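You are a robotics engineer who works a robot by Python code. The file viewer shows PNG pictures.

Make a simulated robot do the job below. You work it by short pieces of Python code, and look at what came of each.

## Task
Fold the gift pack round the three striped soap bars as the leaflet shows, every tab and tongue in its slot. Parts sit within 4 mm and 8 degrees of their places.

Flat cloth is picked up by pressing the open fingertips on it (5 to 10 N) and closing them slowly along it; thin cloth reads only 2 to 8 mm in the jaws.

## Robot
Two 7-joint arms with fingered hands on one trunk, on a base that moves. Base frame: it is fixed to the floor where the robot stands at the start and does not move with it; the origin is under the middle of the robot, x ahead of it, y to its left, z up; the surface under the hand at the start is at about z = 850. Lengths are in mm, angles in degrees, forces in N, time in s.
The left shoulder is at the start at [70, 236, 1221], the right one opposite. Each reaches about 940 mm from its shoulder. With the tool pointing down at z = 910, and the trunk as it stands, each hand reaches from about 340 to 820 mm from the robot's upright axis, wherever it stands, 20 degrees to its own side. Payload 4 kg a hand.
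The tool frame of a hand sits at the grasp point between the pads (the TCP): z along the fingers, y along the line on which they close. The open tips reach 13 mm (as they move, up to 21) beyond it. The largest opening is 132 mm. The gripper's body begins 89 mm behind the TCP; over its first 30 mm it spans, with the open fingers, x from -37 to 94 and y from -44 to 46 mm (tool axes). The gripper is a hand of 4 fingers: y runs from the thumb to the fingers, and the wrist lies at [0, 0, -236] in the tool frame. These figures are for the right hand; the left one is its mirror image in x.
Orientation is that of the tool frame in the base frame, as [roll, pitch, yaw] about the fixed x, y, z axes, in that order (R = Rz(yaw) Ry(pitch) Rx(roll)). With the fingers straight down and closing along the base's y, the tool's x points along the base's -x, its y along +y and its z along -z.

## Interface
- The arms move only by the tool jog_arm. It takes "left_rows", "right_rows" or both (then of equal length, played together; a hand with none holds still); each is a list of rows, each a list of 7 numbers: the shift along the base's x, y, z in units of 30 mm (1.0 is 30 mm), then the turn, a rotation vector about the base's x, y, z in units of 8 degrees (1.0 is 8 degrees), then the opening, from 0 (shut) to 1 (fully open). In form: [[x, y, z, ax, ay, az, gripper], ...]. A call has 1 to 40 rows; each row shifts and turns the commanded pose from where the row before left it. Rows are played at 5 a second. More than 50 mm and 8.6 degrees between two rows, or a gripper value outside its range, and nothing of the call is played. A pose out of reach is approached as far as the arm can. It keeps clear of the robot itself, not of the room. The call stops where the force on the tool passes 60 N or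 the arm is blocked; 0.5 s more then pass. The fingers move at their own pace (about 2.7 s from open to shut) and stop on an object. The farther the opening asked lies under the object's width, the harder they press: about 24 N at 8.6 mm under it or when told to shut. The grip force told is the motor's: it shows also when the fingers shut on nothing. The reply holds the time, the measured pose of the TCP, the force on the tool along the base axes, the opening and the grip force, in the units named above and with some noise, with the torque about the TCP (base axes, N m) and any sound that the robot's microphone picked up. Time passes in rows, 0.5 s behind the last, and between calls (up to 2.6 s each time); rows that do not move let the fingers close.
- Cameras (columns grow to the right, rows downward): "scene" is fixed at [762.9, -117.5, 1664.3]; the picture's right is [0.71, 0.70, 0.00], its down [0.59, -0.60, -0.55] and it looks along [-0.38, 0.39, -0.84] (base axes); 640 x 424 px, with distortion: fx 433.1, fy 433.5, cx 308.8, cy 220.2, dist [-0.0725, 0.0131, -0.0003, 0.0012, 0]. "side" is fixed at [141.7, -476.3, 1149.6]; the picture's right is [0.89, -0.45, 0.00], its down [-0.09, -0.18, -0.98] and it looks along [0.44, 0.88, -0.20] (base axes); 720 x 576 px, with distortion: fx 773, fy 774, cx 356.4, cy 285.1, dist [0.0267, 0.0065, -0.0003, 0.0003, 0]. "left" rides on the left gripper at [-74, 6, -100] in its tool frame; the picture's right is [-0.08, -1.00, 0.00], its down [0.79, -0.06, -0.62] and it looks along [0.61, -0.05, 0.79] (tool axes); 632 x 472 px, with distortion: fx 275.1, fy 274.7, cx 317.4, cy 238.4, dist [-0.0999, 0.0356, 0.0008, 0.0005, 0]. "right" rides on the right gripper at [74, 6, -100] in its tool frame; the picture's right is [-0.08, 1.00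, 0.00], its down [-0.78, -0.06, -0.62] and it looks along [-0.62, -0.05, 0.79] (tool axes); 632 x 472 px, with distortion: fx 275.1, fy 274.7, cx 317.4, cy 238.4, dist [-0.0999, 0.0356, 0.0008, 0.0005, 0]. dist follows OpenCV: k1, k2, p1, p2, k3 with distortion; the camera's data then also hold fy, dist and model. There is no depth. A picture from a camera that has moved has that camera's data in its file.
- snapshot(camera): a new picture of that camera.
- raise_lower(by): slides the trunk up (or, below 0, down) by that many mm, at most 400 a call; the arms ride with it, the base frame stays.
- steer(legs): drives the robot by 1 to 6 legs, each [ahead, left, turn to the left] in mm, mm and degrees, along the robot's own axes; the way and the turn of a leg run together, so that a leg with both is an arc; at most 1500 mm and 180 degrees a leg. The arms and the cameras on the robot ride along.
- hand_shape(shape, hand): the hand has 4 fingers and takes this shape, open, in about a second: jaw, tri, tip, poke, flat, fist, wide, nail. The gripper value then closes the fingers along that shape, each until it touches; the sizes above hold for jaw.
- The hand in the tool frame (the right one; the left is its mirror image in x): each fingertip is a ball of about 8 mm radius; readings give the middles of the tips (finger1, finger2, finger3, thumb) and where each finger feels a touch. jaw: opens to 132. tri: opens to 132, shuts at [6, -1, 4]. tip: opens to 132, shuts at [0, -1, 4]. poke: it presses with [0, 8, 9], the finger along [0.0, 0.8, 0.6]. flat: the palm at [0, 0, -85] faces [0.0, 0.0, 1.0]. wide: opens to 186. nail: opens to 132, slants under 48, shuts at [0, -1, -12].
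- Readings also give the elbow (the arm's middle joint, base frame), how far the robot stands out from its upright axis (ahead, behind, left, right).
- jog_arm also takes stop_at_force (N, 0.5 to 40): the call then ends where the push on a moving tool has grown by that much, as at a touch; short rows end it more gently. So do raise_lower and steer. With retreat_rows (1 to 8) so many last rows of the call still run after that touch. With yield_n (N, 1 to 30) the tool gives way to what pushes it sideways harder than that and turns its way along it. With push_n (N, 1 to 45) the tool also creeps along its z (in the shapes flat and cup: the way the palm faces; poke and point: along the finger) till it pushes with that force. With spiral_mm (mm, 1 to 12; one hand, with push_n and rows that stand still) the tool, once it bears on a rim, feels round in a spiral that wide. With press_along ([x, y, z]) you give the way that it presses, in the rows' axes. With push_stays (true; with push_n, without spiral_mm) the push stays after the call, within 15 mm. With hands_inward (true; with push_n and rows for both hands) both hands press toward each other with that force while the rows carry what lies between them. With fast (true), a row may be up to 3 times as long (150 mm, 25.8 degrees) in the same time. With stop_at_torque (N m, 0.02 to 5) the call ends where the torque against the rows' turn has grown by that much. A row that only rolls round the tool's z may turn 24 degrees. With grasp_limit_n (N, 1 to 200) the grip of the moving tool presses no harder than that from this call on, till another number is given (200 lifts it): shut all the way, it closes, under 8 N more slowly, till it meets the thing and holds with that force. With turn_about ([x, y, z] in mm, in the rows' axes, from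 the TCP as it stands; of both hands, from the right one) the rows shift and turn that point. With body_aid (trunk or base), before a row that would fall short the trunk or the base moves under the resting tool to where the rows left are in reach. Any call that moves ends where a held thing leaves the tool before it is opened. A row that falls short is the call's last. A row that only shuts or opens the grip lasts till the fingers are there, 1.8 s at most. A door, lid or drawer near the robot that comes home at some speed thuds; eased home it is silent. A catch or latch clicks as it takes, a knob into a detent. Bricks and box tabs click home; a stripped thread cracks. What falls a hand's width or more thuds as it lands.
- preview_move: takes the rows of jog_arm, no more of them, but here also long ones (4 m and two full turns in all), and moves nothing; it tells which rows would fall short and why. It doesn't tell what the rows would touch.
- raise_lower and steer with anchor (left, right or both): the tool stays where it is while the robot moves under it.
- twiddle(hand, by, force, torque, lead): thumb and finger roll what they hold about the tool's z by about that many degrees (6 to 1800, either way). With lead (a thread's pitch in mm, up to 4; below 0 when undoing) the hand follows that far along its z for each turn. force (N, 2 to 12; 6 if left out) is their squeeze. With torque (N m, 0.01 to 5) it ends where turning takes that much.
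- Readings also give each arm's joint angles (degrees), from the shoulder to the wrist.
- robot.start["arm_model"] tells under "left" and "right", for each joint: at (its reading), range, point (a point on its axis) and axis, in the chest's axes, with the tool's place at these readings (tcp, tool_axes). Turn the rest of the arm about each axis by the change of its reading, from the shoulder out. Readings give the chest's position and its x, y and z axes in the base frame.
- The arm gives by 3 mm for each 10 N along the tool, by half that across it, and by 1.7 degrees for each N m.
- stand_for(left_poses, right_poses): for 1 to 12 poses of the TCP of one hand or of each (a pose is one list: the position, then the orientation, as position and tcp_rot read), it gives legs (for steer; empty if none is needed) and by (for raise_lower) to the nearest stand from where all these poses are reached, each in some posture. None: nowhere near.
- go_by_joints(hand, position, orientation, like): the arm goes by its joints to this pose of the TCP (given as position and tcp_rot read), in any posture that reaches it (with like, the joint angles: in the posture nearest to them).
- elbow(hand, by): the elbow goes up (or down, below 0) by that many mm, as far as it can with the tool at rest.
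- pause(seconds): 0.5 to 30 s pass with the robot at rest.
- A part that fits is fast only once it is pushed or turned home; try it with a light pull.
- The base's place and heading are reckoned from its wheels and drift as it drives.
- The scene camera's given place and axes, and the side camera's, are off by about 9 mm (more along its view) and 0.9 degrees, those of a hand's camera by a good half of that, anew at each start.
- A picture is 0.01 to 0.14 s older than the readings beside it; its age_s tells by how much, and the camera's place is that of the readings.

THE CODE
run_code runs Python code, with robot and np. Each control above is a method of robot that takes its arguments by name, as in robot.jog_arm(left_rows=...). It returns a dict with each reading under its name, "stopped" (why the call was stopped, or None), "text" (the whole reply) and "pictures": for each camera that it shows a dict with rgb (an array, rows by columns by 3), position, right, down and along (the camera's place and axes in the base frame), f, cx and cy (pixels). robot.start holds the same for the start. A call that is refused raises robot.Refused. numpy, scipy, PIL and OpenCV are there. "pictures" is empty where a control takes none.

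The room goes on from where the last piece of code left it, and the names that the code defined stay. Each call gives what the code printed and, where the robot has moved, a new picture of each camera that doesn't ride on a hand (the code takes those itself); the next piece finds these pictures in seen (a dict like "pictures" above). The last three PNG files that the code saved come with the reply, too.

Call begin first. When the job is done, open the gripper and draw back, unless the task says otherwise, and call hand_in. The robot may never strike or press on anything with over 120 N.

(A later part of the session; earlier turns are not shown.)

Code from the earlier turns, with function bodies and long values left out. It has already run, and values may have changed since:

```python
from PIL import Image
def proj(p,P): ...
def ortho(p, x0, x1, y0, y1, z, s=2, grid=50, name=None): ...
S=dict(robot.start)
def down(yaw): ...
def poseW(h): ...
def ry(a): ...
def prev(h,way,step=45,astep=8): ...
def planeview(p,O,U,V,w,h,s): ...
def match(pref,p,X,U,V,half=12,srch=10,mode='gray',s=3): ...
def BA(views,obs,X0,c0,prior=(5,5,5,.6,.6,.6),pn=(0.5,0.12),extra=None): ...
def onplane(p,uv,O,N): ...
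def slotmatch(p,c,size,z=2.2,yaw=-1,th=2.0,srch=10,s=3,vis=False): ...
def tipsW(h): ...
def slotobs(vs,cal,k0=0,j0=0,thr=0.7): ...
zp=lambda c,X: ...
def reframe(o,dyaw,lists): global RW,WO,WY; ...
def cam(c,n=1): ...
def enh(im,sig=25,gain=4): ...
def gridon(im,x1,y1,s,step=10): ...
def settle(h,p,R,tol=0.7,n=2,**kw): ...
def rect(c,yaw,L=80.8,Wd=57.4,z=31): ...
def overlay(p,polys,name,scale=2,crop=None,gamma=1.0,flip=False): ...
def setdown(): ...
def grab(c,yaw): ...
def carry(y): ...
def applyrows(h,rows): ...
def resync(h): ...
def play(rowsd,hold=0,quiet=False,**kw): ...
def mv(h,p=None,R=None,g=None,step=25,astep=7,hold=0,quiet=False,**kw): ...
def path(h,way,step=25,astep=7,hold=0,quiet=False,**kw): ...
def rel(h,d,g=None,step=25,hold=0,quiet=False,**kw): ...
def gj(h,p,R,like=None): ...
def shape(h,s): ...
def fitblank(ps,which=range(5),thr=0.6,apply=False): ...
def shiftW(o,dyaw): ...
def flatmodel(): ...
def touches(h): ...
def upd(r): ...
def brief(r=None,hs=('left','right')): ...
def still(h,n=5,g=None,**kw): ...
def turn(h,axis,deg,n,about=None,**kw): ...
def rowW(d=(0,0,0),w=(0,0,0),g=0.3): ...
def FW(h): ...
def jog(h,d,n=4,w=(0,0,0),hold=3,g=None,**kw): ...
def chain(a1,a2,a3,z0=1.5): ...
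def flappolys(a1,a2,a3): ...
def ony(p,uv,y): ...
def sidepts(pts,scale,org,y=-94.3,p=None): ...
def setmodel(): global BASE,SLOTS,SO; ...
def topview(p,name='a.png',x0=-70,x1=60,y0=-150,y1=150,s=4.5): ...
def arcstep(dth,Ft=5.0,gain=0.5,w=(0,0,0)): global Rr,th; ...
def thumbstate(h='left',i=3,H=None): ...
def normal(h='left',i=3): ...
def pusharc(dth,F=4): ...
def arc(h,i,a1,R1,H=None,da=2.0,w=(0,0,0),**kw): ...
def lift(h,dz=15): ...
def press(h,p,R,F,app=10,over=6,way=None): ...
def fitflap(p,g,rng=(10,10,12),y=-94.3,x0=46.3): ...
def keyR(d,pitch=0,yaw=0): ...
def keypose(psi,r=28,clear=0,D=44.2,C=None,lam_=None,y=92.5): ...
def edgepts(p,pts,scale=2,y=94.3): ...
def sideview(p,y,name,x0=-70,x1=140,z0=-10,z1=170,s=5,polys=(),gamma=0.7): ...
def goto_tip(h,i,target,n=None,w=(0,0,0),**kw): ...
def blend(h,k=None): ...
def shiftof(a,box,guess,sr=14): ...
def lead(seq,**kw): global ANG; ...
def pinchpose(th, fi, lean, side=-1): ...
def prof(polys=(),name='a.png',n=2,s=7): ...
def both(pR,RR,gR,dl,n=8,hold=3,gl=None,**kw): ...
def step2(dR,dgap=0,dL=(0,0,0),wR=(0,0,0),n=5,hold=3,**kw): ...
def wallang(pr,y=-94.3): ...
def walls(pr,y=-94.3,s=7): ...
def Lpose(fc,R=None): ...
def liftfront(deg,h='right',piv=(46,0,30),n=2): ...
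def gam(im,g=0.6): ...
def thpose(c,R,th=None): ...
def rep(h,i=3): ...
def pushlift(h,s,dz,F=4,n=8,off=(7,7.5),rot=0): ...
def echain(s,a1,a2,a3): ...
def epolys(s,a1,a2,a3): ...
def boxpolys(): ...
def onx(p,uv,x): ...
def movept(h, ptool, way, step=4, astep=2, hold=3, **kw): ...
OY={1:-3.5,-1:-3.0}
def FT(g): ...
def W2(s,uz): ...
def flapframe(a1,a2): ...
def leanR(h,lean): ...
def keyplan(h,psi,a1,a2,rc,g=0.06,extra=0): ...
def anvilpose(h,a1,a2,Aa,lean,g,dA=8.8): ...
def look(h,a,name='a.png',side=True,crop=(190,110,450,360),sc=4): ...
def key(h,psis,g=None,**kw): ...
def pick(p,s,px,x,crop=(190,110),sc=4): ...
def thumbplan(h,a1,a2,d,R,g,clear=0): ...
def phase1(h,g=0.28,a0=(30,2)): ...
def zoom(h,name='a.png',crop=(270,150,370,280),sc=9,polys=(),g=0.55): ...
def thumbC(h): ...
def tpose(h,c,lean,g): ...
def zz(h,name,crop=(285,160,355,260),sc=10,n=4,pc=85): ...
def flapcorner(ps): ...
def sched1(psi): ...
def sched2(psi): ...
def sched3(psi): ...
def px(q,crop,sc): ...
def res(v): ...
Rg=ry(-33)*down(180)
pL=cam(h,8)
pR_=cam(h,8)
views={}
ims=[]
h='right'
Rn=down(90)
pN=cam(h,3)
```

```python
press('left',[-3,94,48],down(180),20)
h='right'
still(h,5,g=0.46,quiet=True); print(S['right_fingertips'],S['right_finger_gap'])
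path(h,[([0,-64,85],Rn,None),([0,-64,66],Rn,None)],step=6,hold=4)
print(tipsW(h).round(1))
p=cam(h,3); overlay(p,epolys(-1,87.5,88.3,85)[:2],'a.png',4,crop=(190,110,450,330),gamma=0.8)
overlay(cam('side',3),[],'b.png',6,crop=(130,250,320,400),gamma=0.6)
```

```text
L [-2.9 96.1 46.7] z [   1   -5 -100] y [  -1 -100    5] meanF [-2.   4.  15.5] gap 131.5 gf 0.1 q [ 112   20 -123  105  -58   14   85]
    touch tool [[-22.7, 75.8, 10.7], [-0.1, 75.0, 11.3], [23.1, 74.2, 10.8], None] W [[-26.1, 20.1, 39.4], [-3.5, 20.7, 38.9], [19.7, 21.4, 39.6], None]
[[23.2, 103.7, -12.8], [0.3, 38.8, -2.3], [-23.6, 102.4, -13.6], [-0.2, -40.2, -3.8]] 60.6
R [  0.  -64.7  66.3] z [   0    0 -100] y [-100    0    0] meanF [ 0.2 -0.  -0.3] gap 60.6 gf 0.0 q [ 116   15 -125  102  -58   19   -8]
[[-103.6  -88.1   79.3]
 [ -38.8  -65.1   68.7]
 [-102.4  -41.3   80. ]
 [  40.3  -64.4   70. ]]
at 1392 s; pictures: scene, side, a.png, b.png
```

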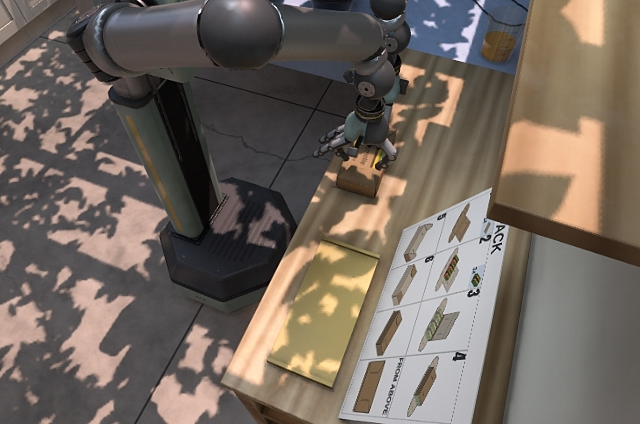

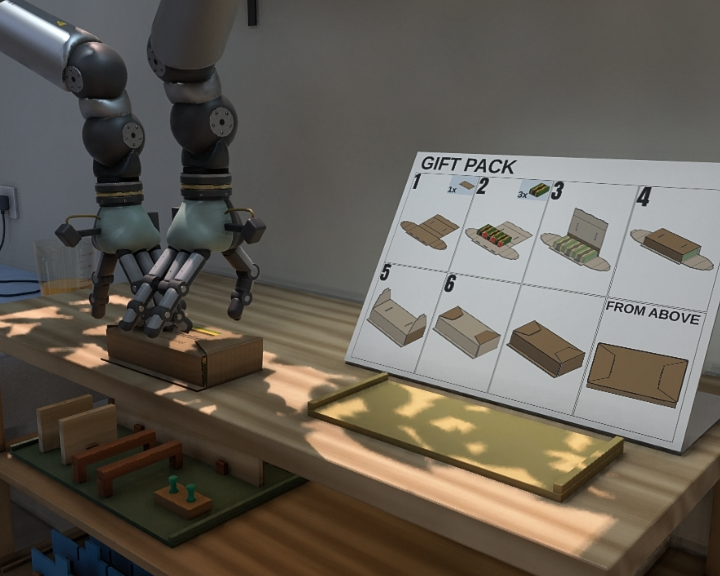

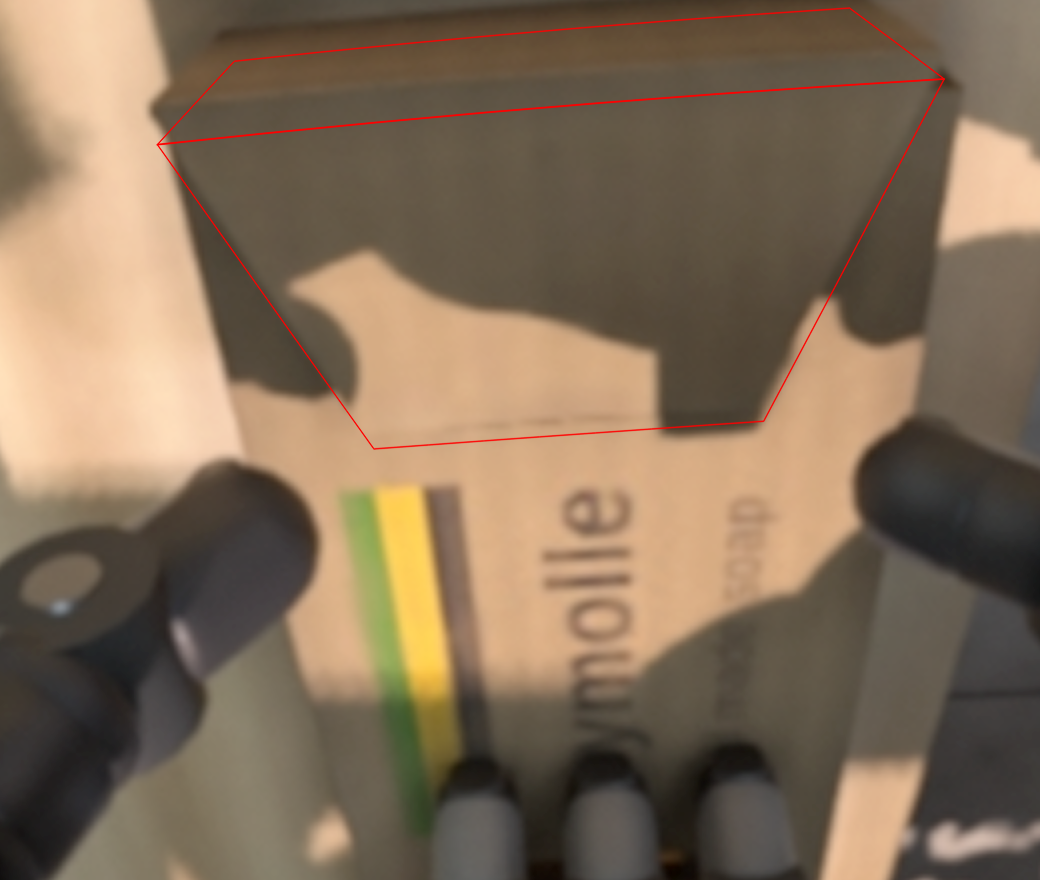

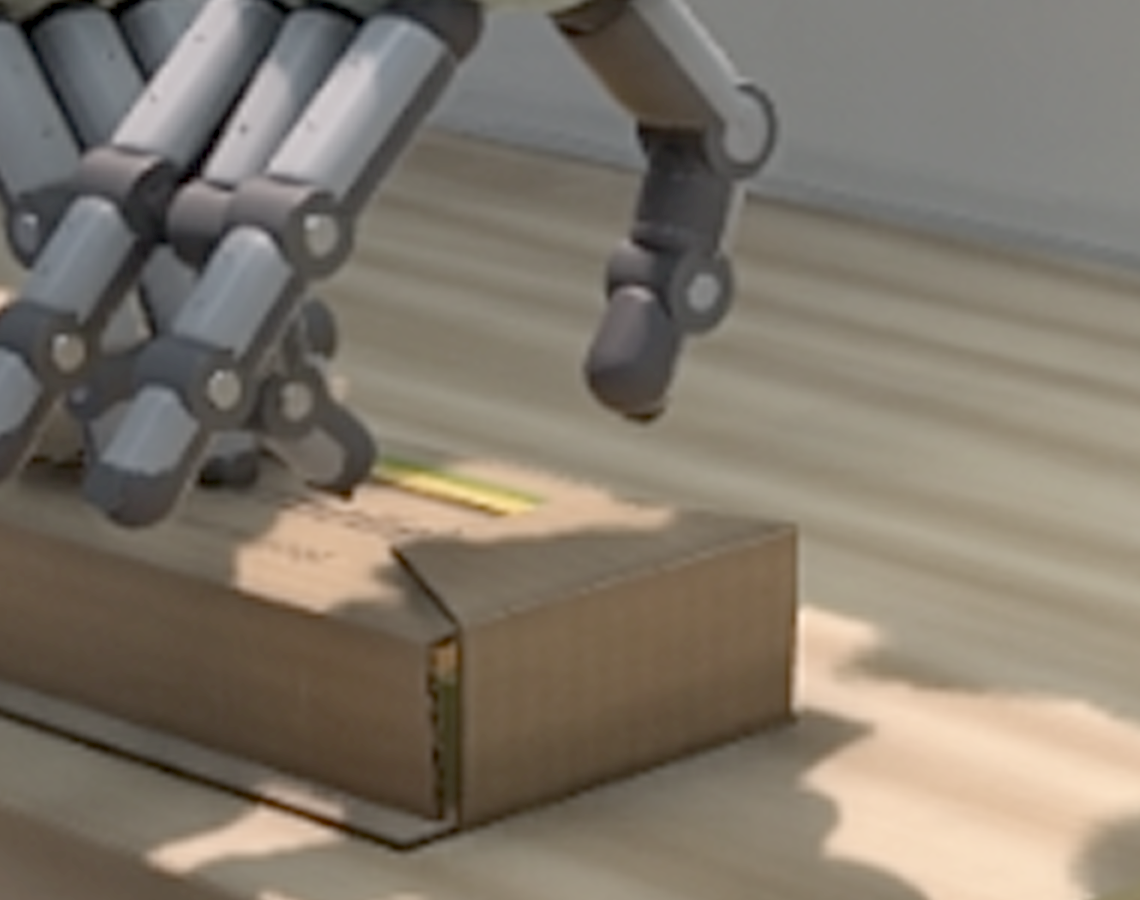

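```python
OY[-1]=-4.7
still(h,5,g=0.36,quiet=True); print(S['right_fingertips'],S['right_finger_gap'])
mv(h,[0.3,-50,50],Rn,step=4,hold=2,stop_at_force=3)
r=rel(h,(0,0,-13),step=1.0,stop_at_force=1.5); print(tipsW(h).round(1))
still(h,5)
p=cam(h,3); overlay(p,epolys(-1,87.5,88.3,85)[:2],'a.png',4,crop=(190,110,450,330),gamma=0.8)
overlay(cam('side',3),[],'b.png',8,crop=(150,290,290,400),gamma=0.6)
```

```text
[[23.0, 103.5, -12.5], [-0.1, 30.4, -10.5], [-23.3, 103.7, -11.7], [-0.1, -32.4, -11.8]] 48.0
R [  0.9 -50.2  51.7] z [   0    0 -100] y [-100    0    0] meanF [-0.2 -0.3  0. ] gap 47.9 gf 0.0 q [ 114   13 -125  100  -58   18   -8]
R [  2.  -49.3  38.1] z [   0    0 -100] y [-100    0    0] F [-0.3  0.   0.9] gap 48.0 gf 0.0 q [ 112   13 -125   99  -57   17   -8]
    touch tool [None, [-1.4, 26.9, -1.7], None, None] W [None, [-24.9, -47.9, 39.8], None, None]
[[-101.4  -72.5   50.8]
 [ -28.4  -49.2   48.7]
 [-100.2  -26.7   50.1]
 [  34.4  -49.1   49.8]]
R [  1.8 -49.2  38.2] z [   0    0 -100] y [-100    0    0] meanF [ 0.2 -0.   0.5] gap 48.6 gf 0.2 q [ 112   13 -125   99  -57   17   -8]
at 1400 s; pictures: scene, side, a.png, b.png
```

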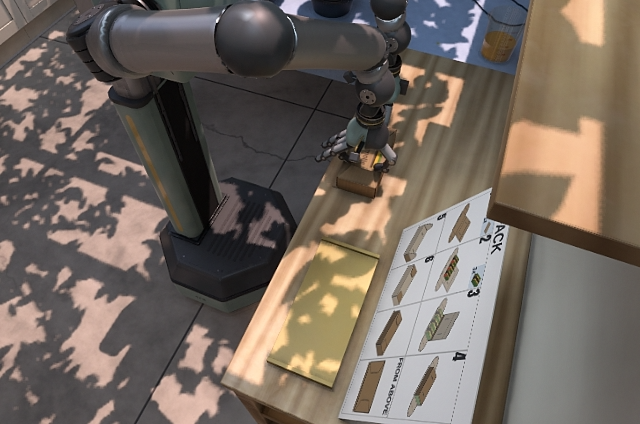

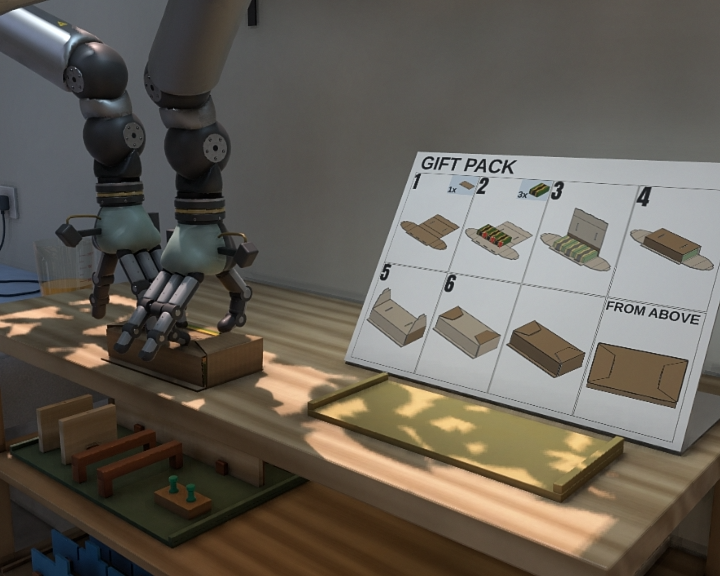

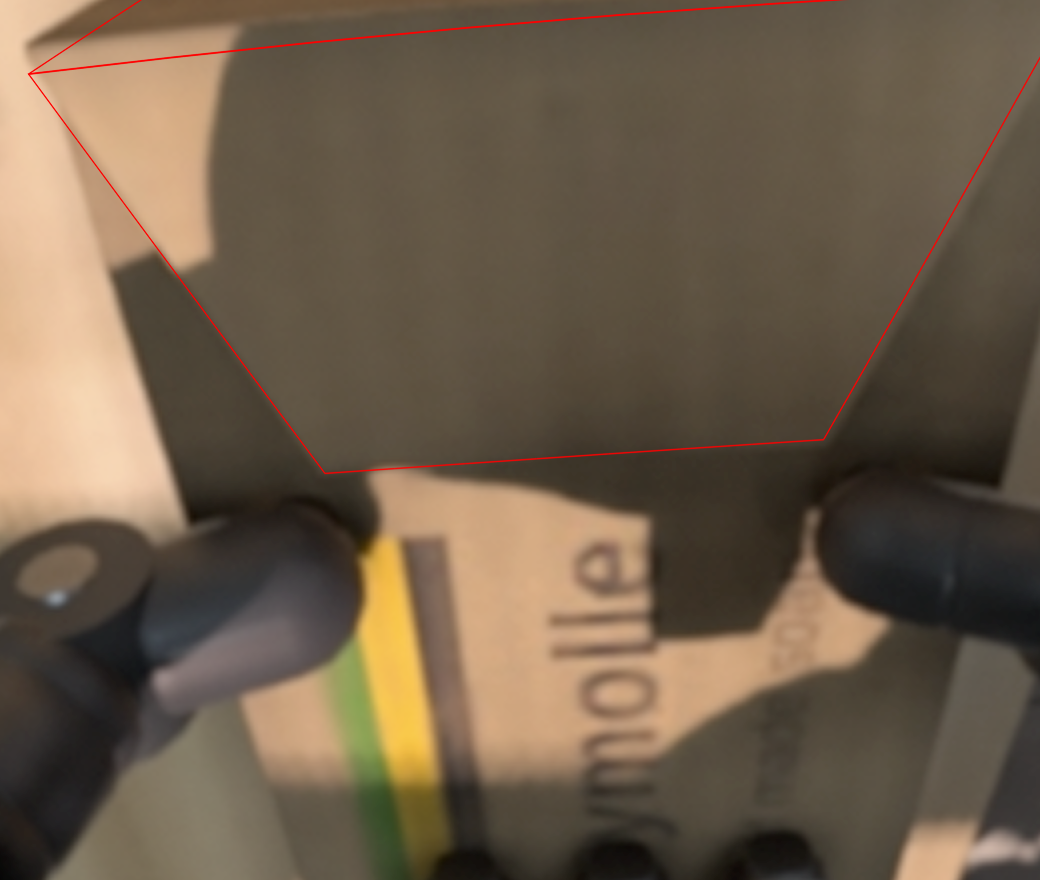

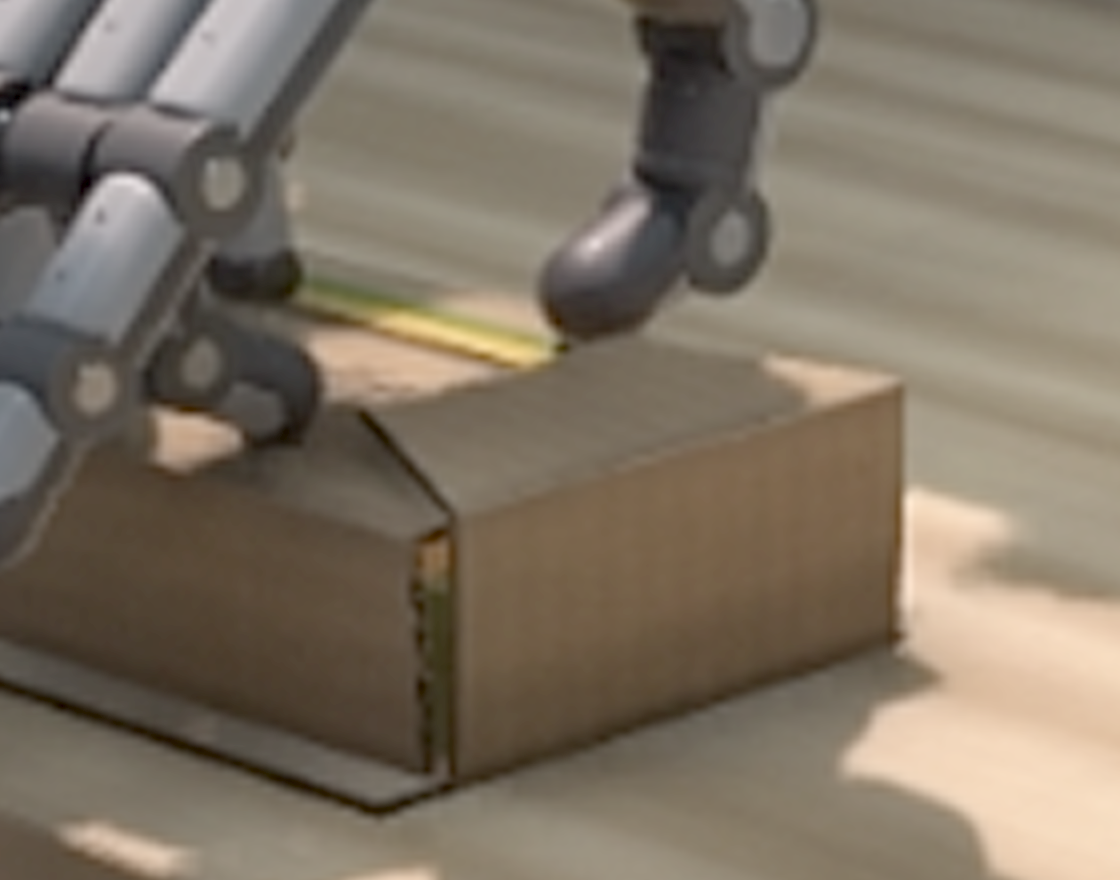

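```python
resync(h)
jog(h,(0,0,16),n=4,hold=1,quiet=True)
still(h,5,g=0.40,quiet=True); print(S['right_fingertips'],S['right_finger_gap'])
mv(h,[0.0,-63.0,55],Rn,step=3,hold=3)
r=rel(h,(0,0,-17),step=1.0,stop_at_force=4); print(tipsW(h).round(1))
still(h,6)
p=cam(h,3); overlay(p,[],'a.png',4,crop=(190,110,450,330),gamma=0.8)
overlay(cam('side',3),[],'b.png',8,crop=(150,290,290,400),gamma=0.6)
```

```text
[[23.0, 103.5, -12.5], [0.6, 35.2, -7.4], [-22.8, 102.2, -11.9], [0.0, -35.5, -10.9]] 52.0
R [ -1.1 -62.5  54.8] z [   0    0 -100] y [-100    0    0] meanF [-0.1 -0.1  0.1] gap 52.0 gf 0.0 q [ 115   15 -126  101  -57   18   -8]
R [  0.1 -63.3  42.3] z [   0    0 -100] y [-100    0    0] F [ 0.6 -0.8  1.9] gap 52.5 gf 0.1 q [ 113   14 -126  101  -57   17   -8]
    touch tool [None, None, None, [0.5, -31.3, 0.2]] W [None, None, None, [31.4, -63.8, 42.1]]
STOPPED stopped in row 17 (right hand): the force on the tool changed by as much as was asked; the commanded pose now 
[[-103.4  -86.4   54.8]
 [ -34.4  -63.1   49.9]
 [-102.1  -40.6   54.2]
 [  36.   -64.1   50.9]]
R [  0.3 -63.3  42.2] z [   0    0 -100] y [-100    0    0] meanF [ 0.8 -0.1  2.5] gap 52.6 gf 0.0 q [ 113   14 -126  101  -57   17   -8]
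    touch tool [None, None, None, [1.2, -31.0, -1.3]] W [None, None, None, [31.4, -64.5, 43.5]]
at 1410 s; pictures: scene, side, a.png, b.png
```

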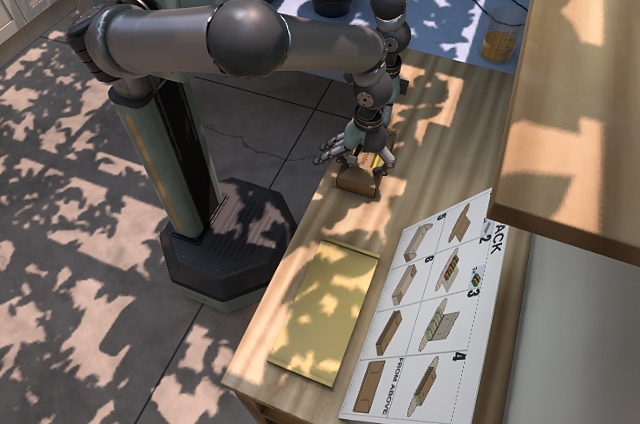

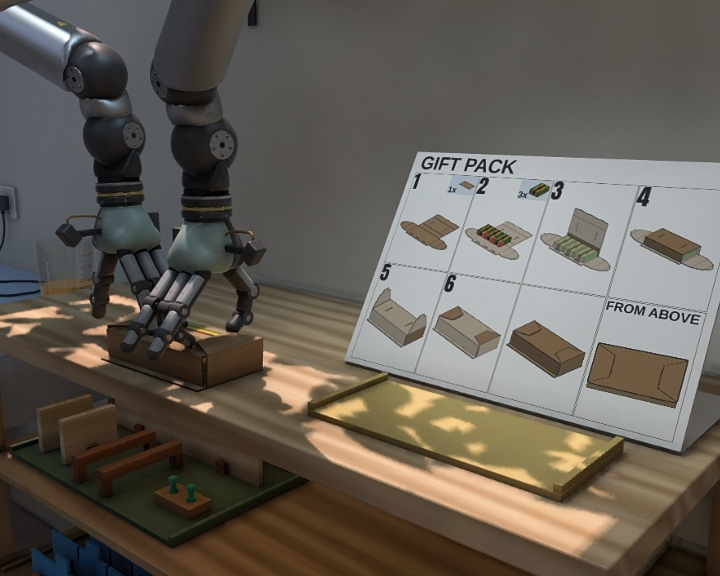

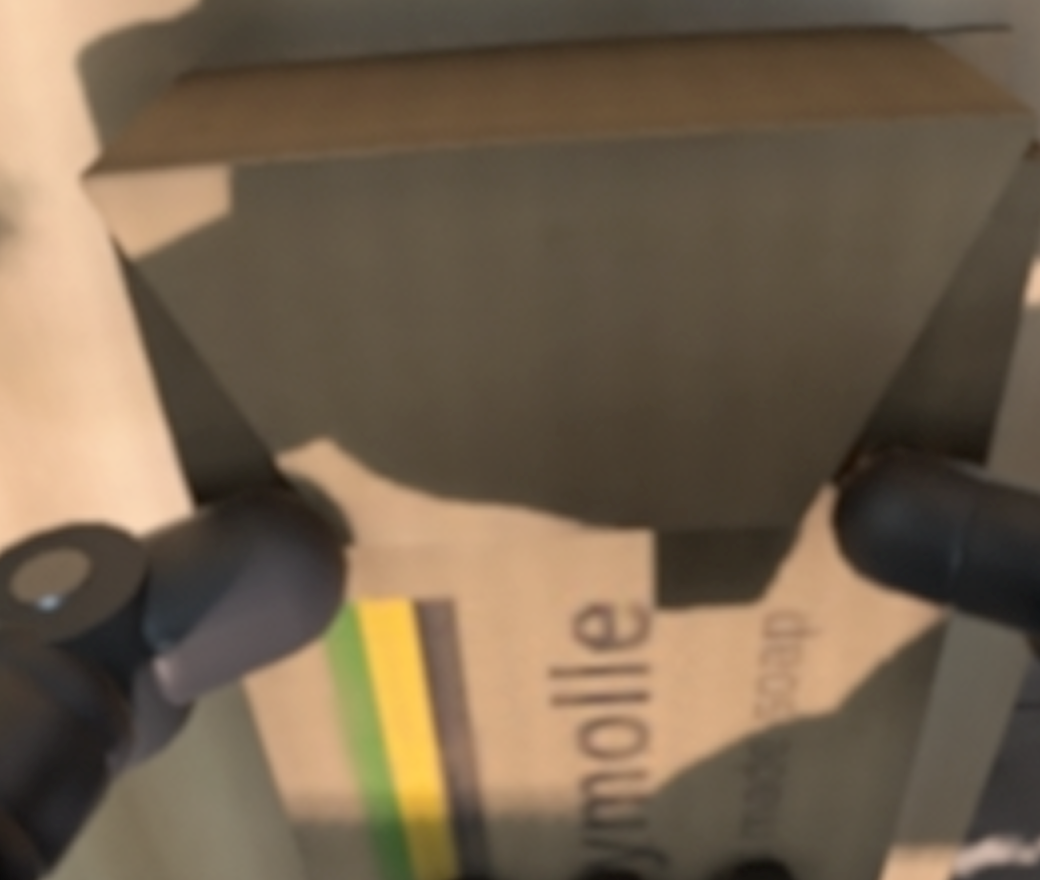

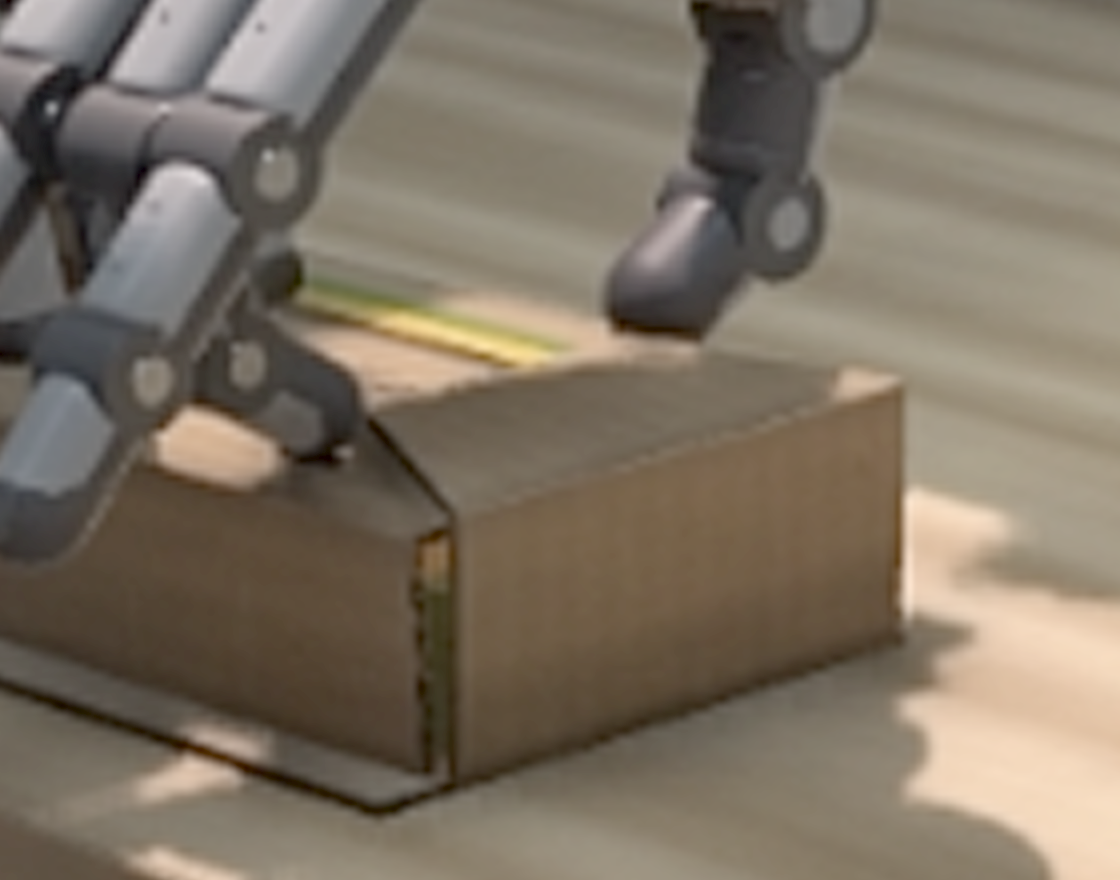

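```python
jog(h,(1.8,0,0),n=2,hold=2,quiet=True)
still(h,10,push_n=6); print(tipsW(h)[[1,3]].round(1))
still(h,8,g=0.28,push_n=6,grasp_limit_n=8); print(tipsW(h)[[1,3]].round(1))
still(h,8,push_n=2); print(tipsW(h)[[1,3]].round(1))
p=cam(h,3); overlay(p,[],'a.png',4,crop=(190,110,450,330),gamma=0.8)
overlay(cam('side',3),[],'b.png',8,crop=(150,290,290,400),gamma=0.6)
```

```text
R [  1.5 -64.5  41.7] z [   0    0 -100] y [-100    0    0] meanF [-0.5 -1.   6. ] gap 52.8 gf 0.0 q [ 113   14 -126  100  -57   17   -8]
    touch tool [None, [0.3, 32.1, 1.9], None, [0.1, -31.0, 0.9]] W [None, [-30.6, -64.8, 39.8], None, [32.5, -64.6, 40.8]]
[[-32.4 -65.   48.6]
 [ 37.8 -64.3  50.5]]
R [  2.5 -62.3  38.4] z [   0    0 -100] y [-100    0    0] meanF [-0.5  1.   4. ] gap 49.4 gf 5.7 q [ 113   14 -126  100  -56   17   -8]
    touch tool [None, [2.4, 26.7, -7.2], None, [2.1, -27.4, -5.4]] W [None, [-24.2, -64.7, 45.6], None, [29.9, -64.4, 43.8]]
[[-28.7 -62.2  48.5]
 [ 35.1 -62.8  50.1]]
R [  0.4 -63.2  38.3] z [   0    0 -100] y [-100    0    0] meanF [-0.2  1.7  2.7] gap 47.2 gf 5.1 q [ 113   14 -126  100  -57   17   -8]
    touch tool [None, [1.6, 26.4, -8.0], None, [2.5, -27.0, -8.1]] W [None, [-26.0, -64.8, 46.3], None, [27.4, -65.7, 46.4]]
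[[-30.8 -63.1  48.5]
 [ 33.  -63.7  49.9]]
at 1417 s; pictures: scene, side, a.png, b.png
```

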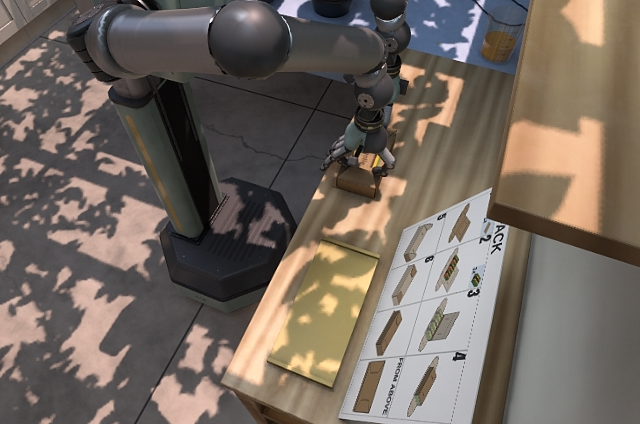

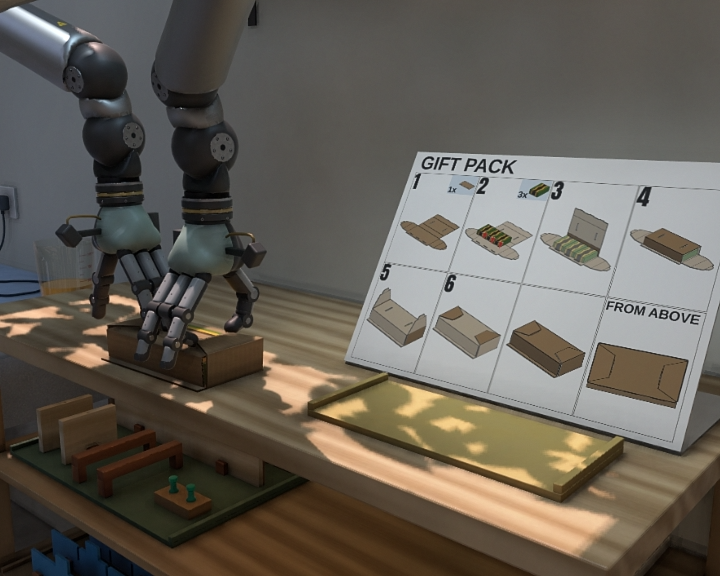

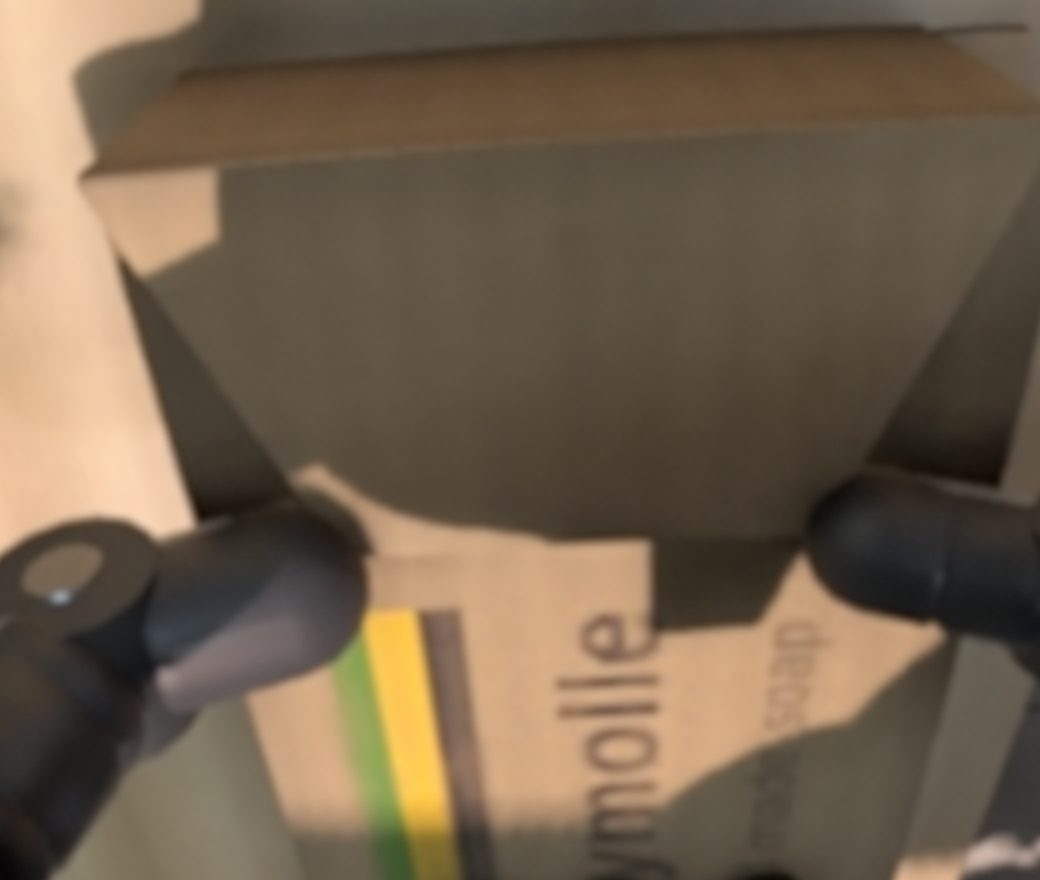

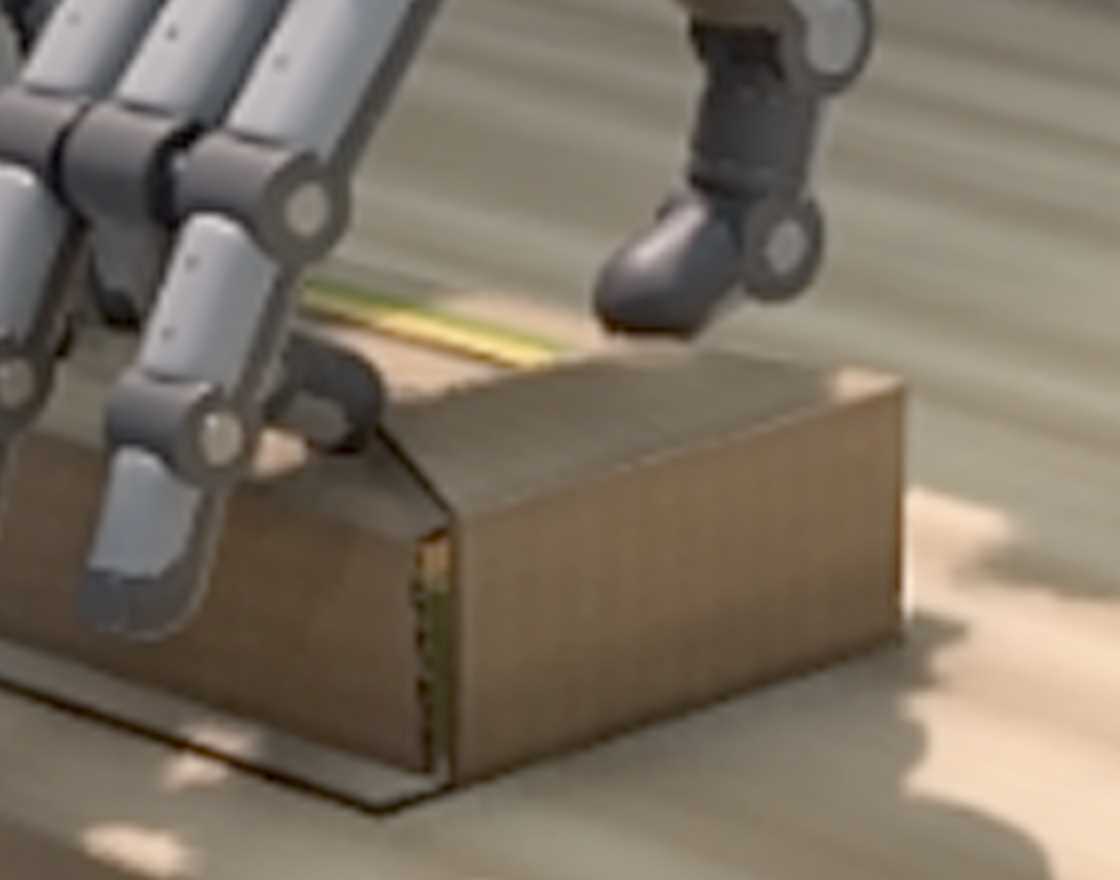

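```python
print(tipsW(h).round(1))
def heard(): return [l for l in S['_last']['text'].split('\n') if l.startswith('heard')]
for i in range(9):
    jog(h,(0,0,1.0),n=1,hold=4,quiet=True); print(i,poseW(h)[0].round(1),FW(h).round(1),FW('left').round(1),S['right_finger_gap'],S['right_gripper_force'],flapcorner(cam('side',2)),heard(),S['_last']['stopped'])
    if FW(h)[2]<-8 or S['_last']['stopped'] or heard(): break
p=cam(h,3); overlay(p,[],'a.png',4,crop=(190,110,450,330),gamma=0.8)
overlay(cam('side',3),[],'b.png',8,crop=(150,290,290,400),gamma=0.6)
```

```text
[[-85.3 -86.   39.4]
 [-30.8 -63.1  48.5]
 [-85.3 -40.4  38.3]
 [ 33.  -63.7  49.9]]
0 [  0.3 -63.3  38.3] [-0.4  2.3  1.9] [-0.   2.3 19.3] 47.2 5.5 [343.8 345.9 348.2] [] None
1 [ -0.1 -63.2  41.2] [-1.   1.6  0.7] [-0.6  2.1 19.7] 43.2 5.2 [343.5 345.9 348.1] [] None
2 [  1.5 -63.3  40.3] [-0.1  2.4 -0.1] [-0.5  1.7 19.2] 42.6 5.6 [343.3 345.9 348.1] [] None
3 [  1.6 -63.4  40.4] [-0.5  2.6 -1. ] [-0.6  1.3 19.7] 42.6 4.7 [343.2 345.8 348.1] [] None
4 [  1.5 -62.9  43.6] [ 0.1 -0.1  0.2] [-0.   1.9 20. ] 42.6 4.6 [341.6 344.9 347. ] [] None
5 [  0.6 -62.5  43. ] [ 1.2 -0.1  0.1] [-0.5  1.5 19.4] 42.0 4.8 [340.9 344.2 346.9] [] None
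6 [  3.  -63.   44.2] [-0.4 -0.3 -0.4] [ 0.   1.9 20.1] 42.3 4.9 [340.7 344.1 346.5] [] None
7 [  2.1 -63.3  45.8] [-0.6 -0.5 -0. ] [-0.6  1.8 19.2] 42.3 5.0 [339.4 343.9 346. ] [] None
8 [  1.1 -63.4  48.2] [ 0.8 -0.5 -0.4] [-0.8  2.2 20.2] 42.3 5.0 [338.4 344.2 345.5] [] None
at 1428 s; pictures: scene, side, a.png, b.png
```

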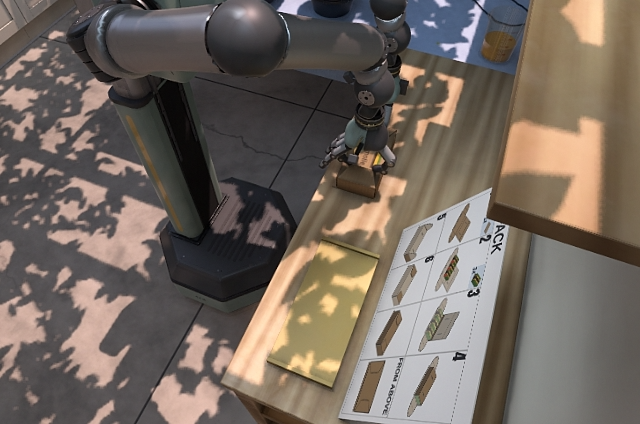

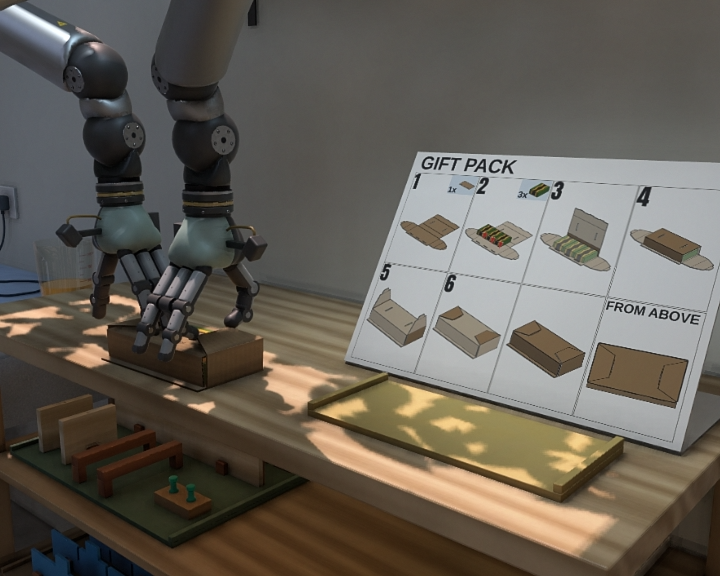

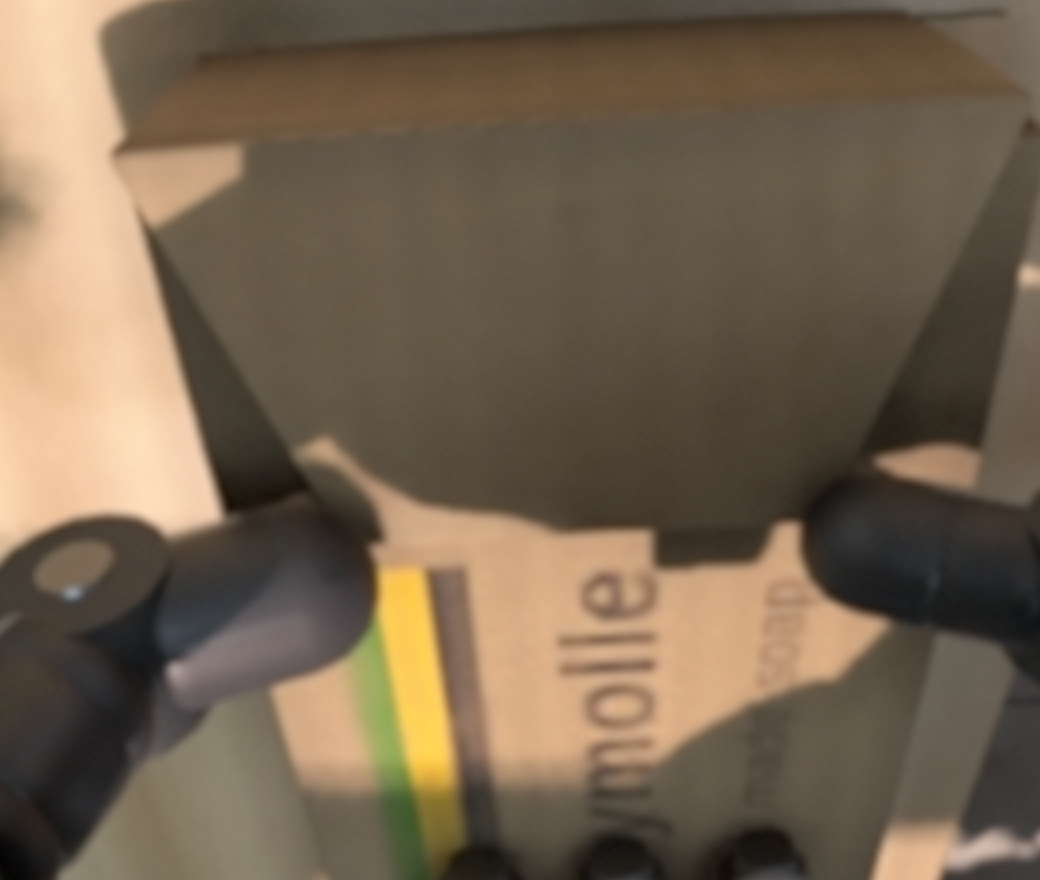

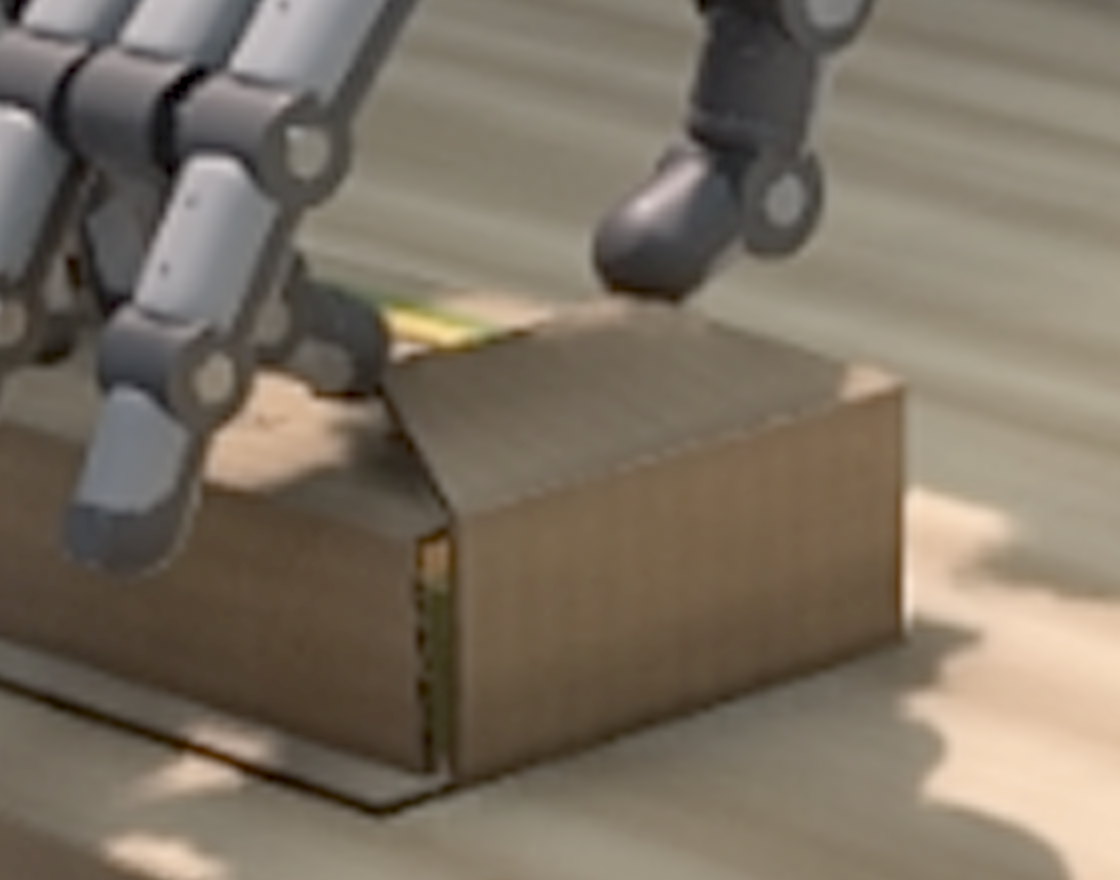

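```python
pl=cam('left',4); overlay(pl,epolys(-1,87,78,88),'a.png',2,gamma=0.6)
print(proj(pl,np.array([[0,-58,48.]])))
```

```text
[[-23.8 197.9]]
at 1428 s; pictures: a.png
```

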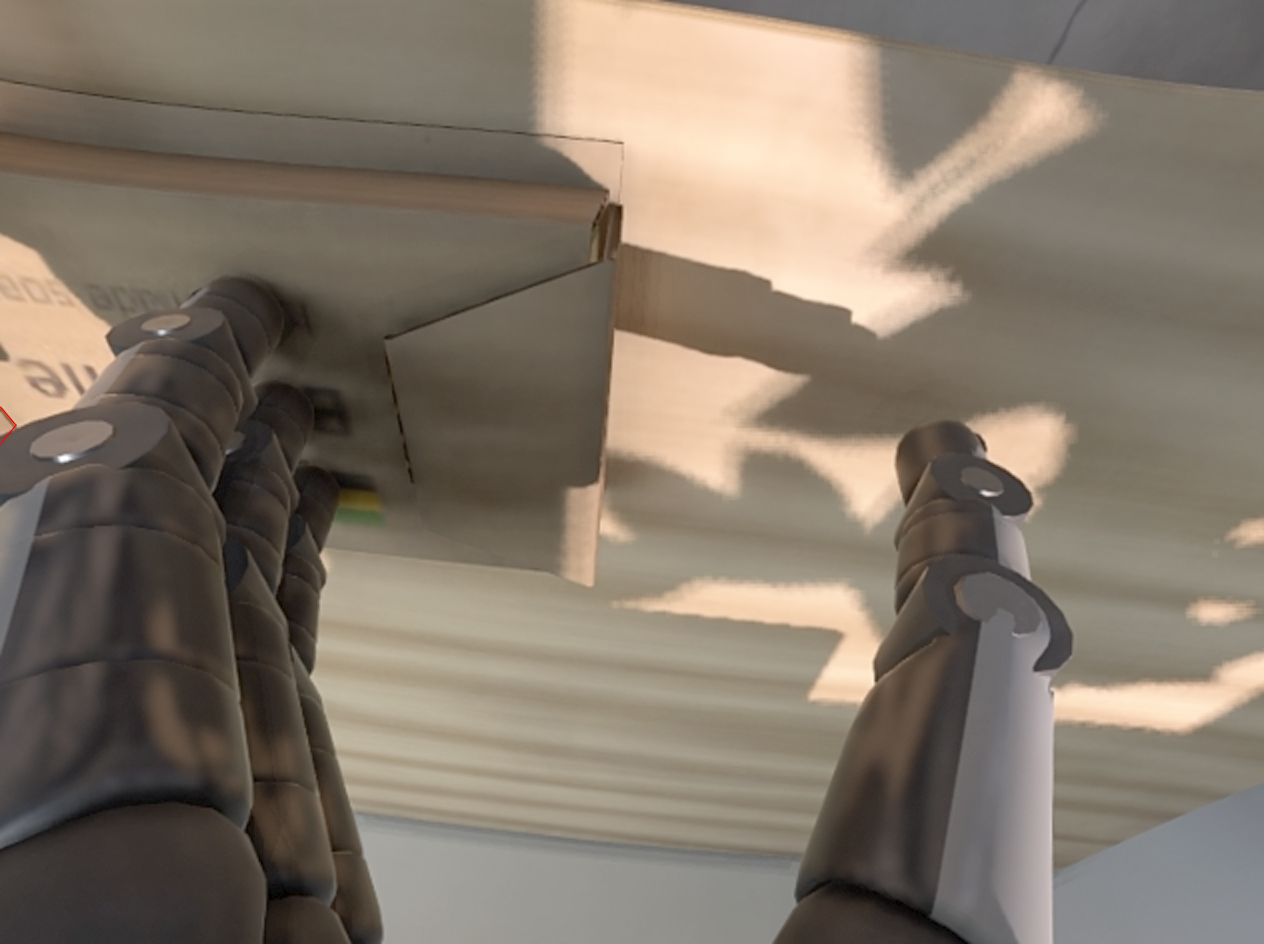

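```python
h='right'
jog(h,(0,-8,7),n=8,w=(6,0,0),hold=2); 
jog(h,(0,-8,4),n=6,w=(6,0,0),hold=2)
still(h,6,g=0.55,grasp_limit_n=10); resync(h)
jog(h,(0,-10,45),n=6,hold=1)
overlay(cam('side',3),epolys(-1,65,65,88),'b.png',7,crop=(150,260,310,400),gamma=0.6)
```

```text
R [  1.5 -71.3  53.6] z [  0  10 -99] y [-100    0    0] meanF [ 0.6 -0.3 -0.5] gap 42.3 gf 5.4 q [ 114   21 -125  104  -54   17  -11]
    touch tool [None, [2.7, 27.1, -5.2], None, [3.6, -26.8, -5.3]] W [None, [-25.6, -74.6, 58.4], None, [28.3, -75.4, 58.5]]
R [  2.1 -79.4  58.1] z [  0  21 -98] y [-100    0    0] meanF [-0.7  0.9  0.1] gap 42.4 gf 4.8 q [ 113   28 -125  105  -50   17  -14]
    touch tool [None, [3.3, 27.6, -5.2], None, [3.9, -26.2, -5.4]] W [None, [-25.5, -83.7, 62.5], None, [28.3, -84.3, 62.6]]
R [  2.3 -79.5  58.2] z [  0  20 -98] y [-100    0    0] meanF [-0.3  0.2  0. ] gap 73.4 gf 0.1 q [ 113   28 -125  105  -50   17  -14]
R [  1.2 -90.  103. ] z [  0  20 -98] y [-100    0    0] F [0.7 0.2 0.1] gap 73.4 gf 0.1 q [ 119   30 -124  107  -53   22  -14]
at 1437 s; pictures: scene, side, b.png
```

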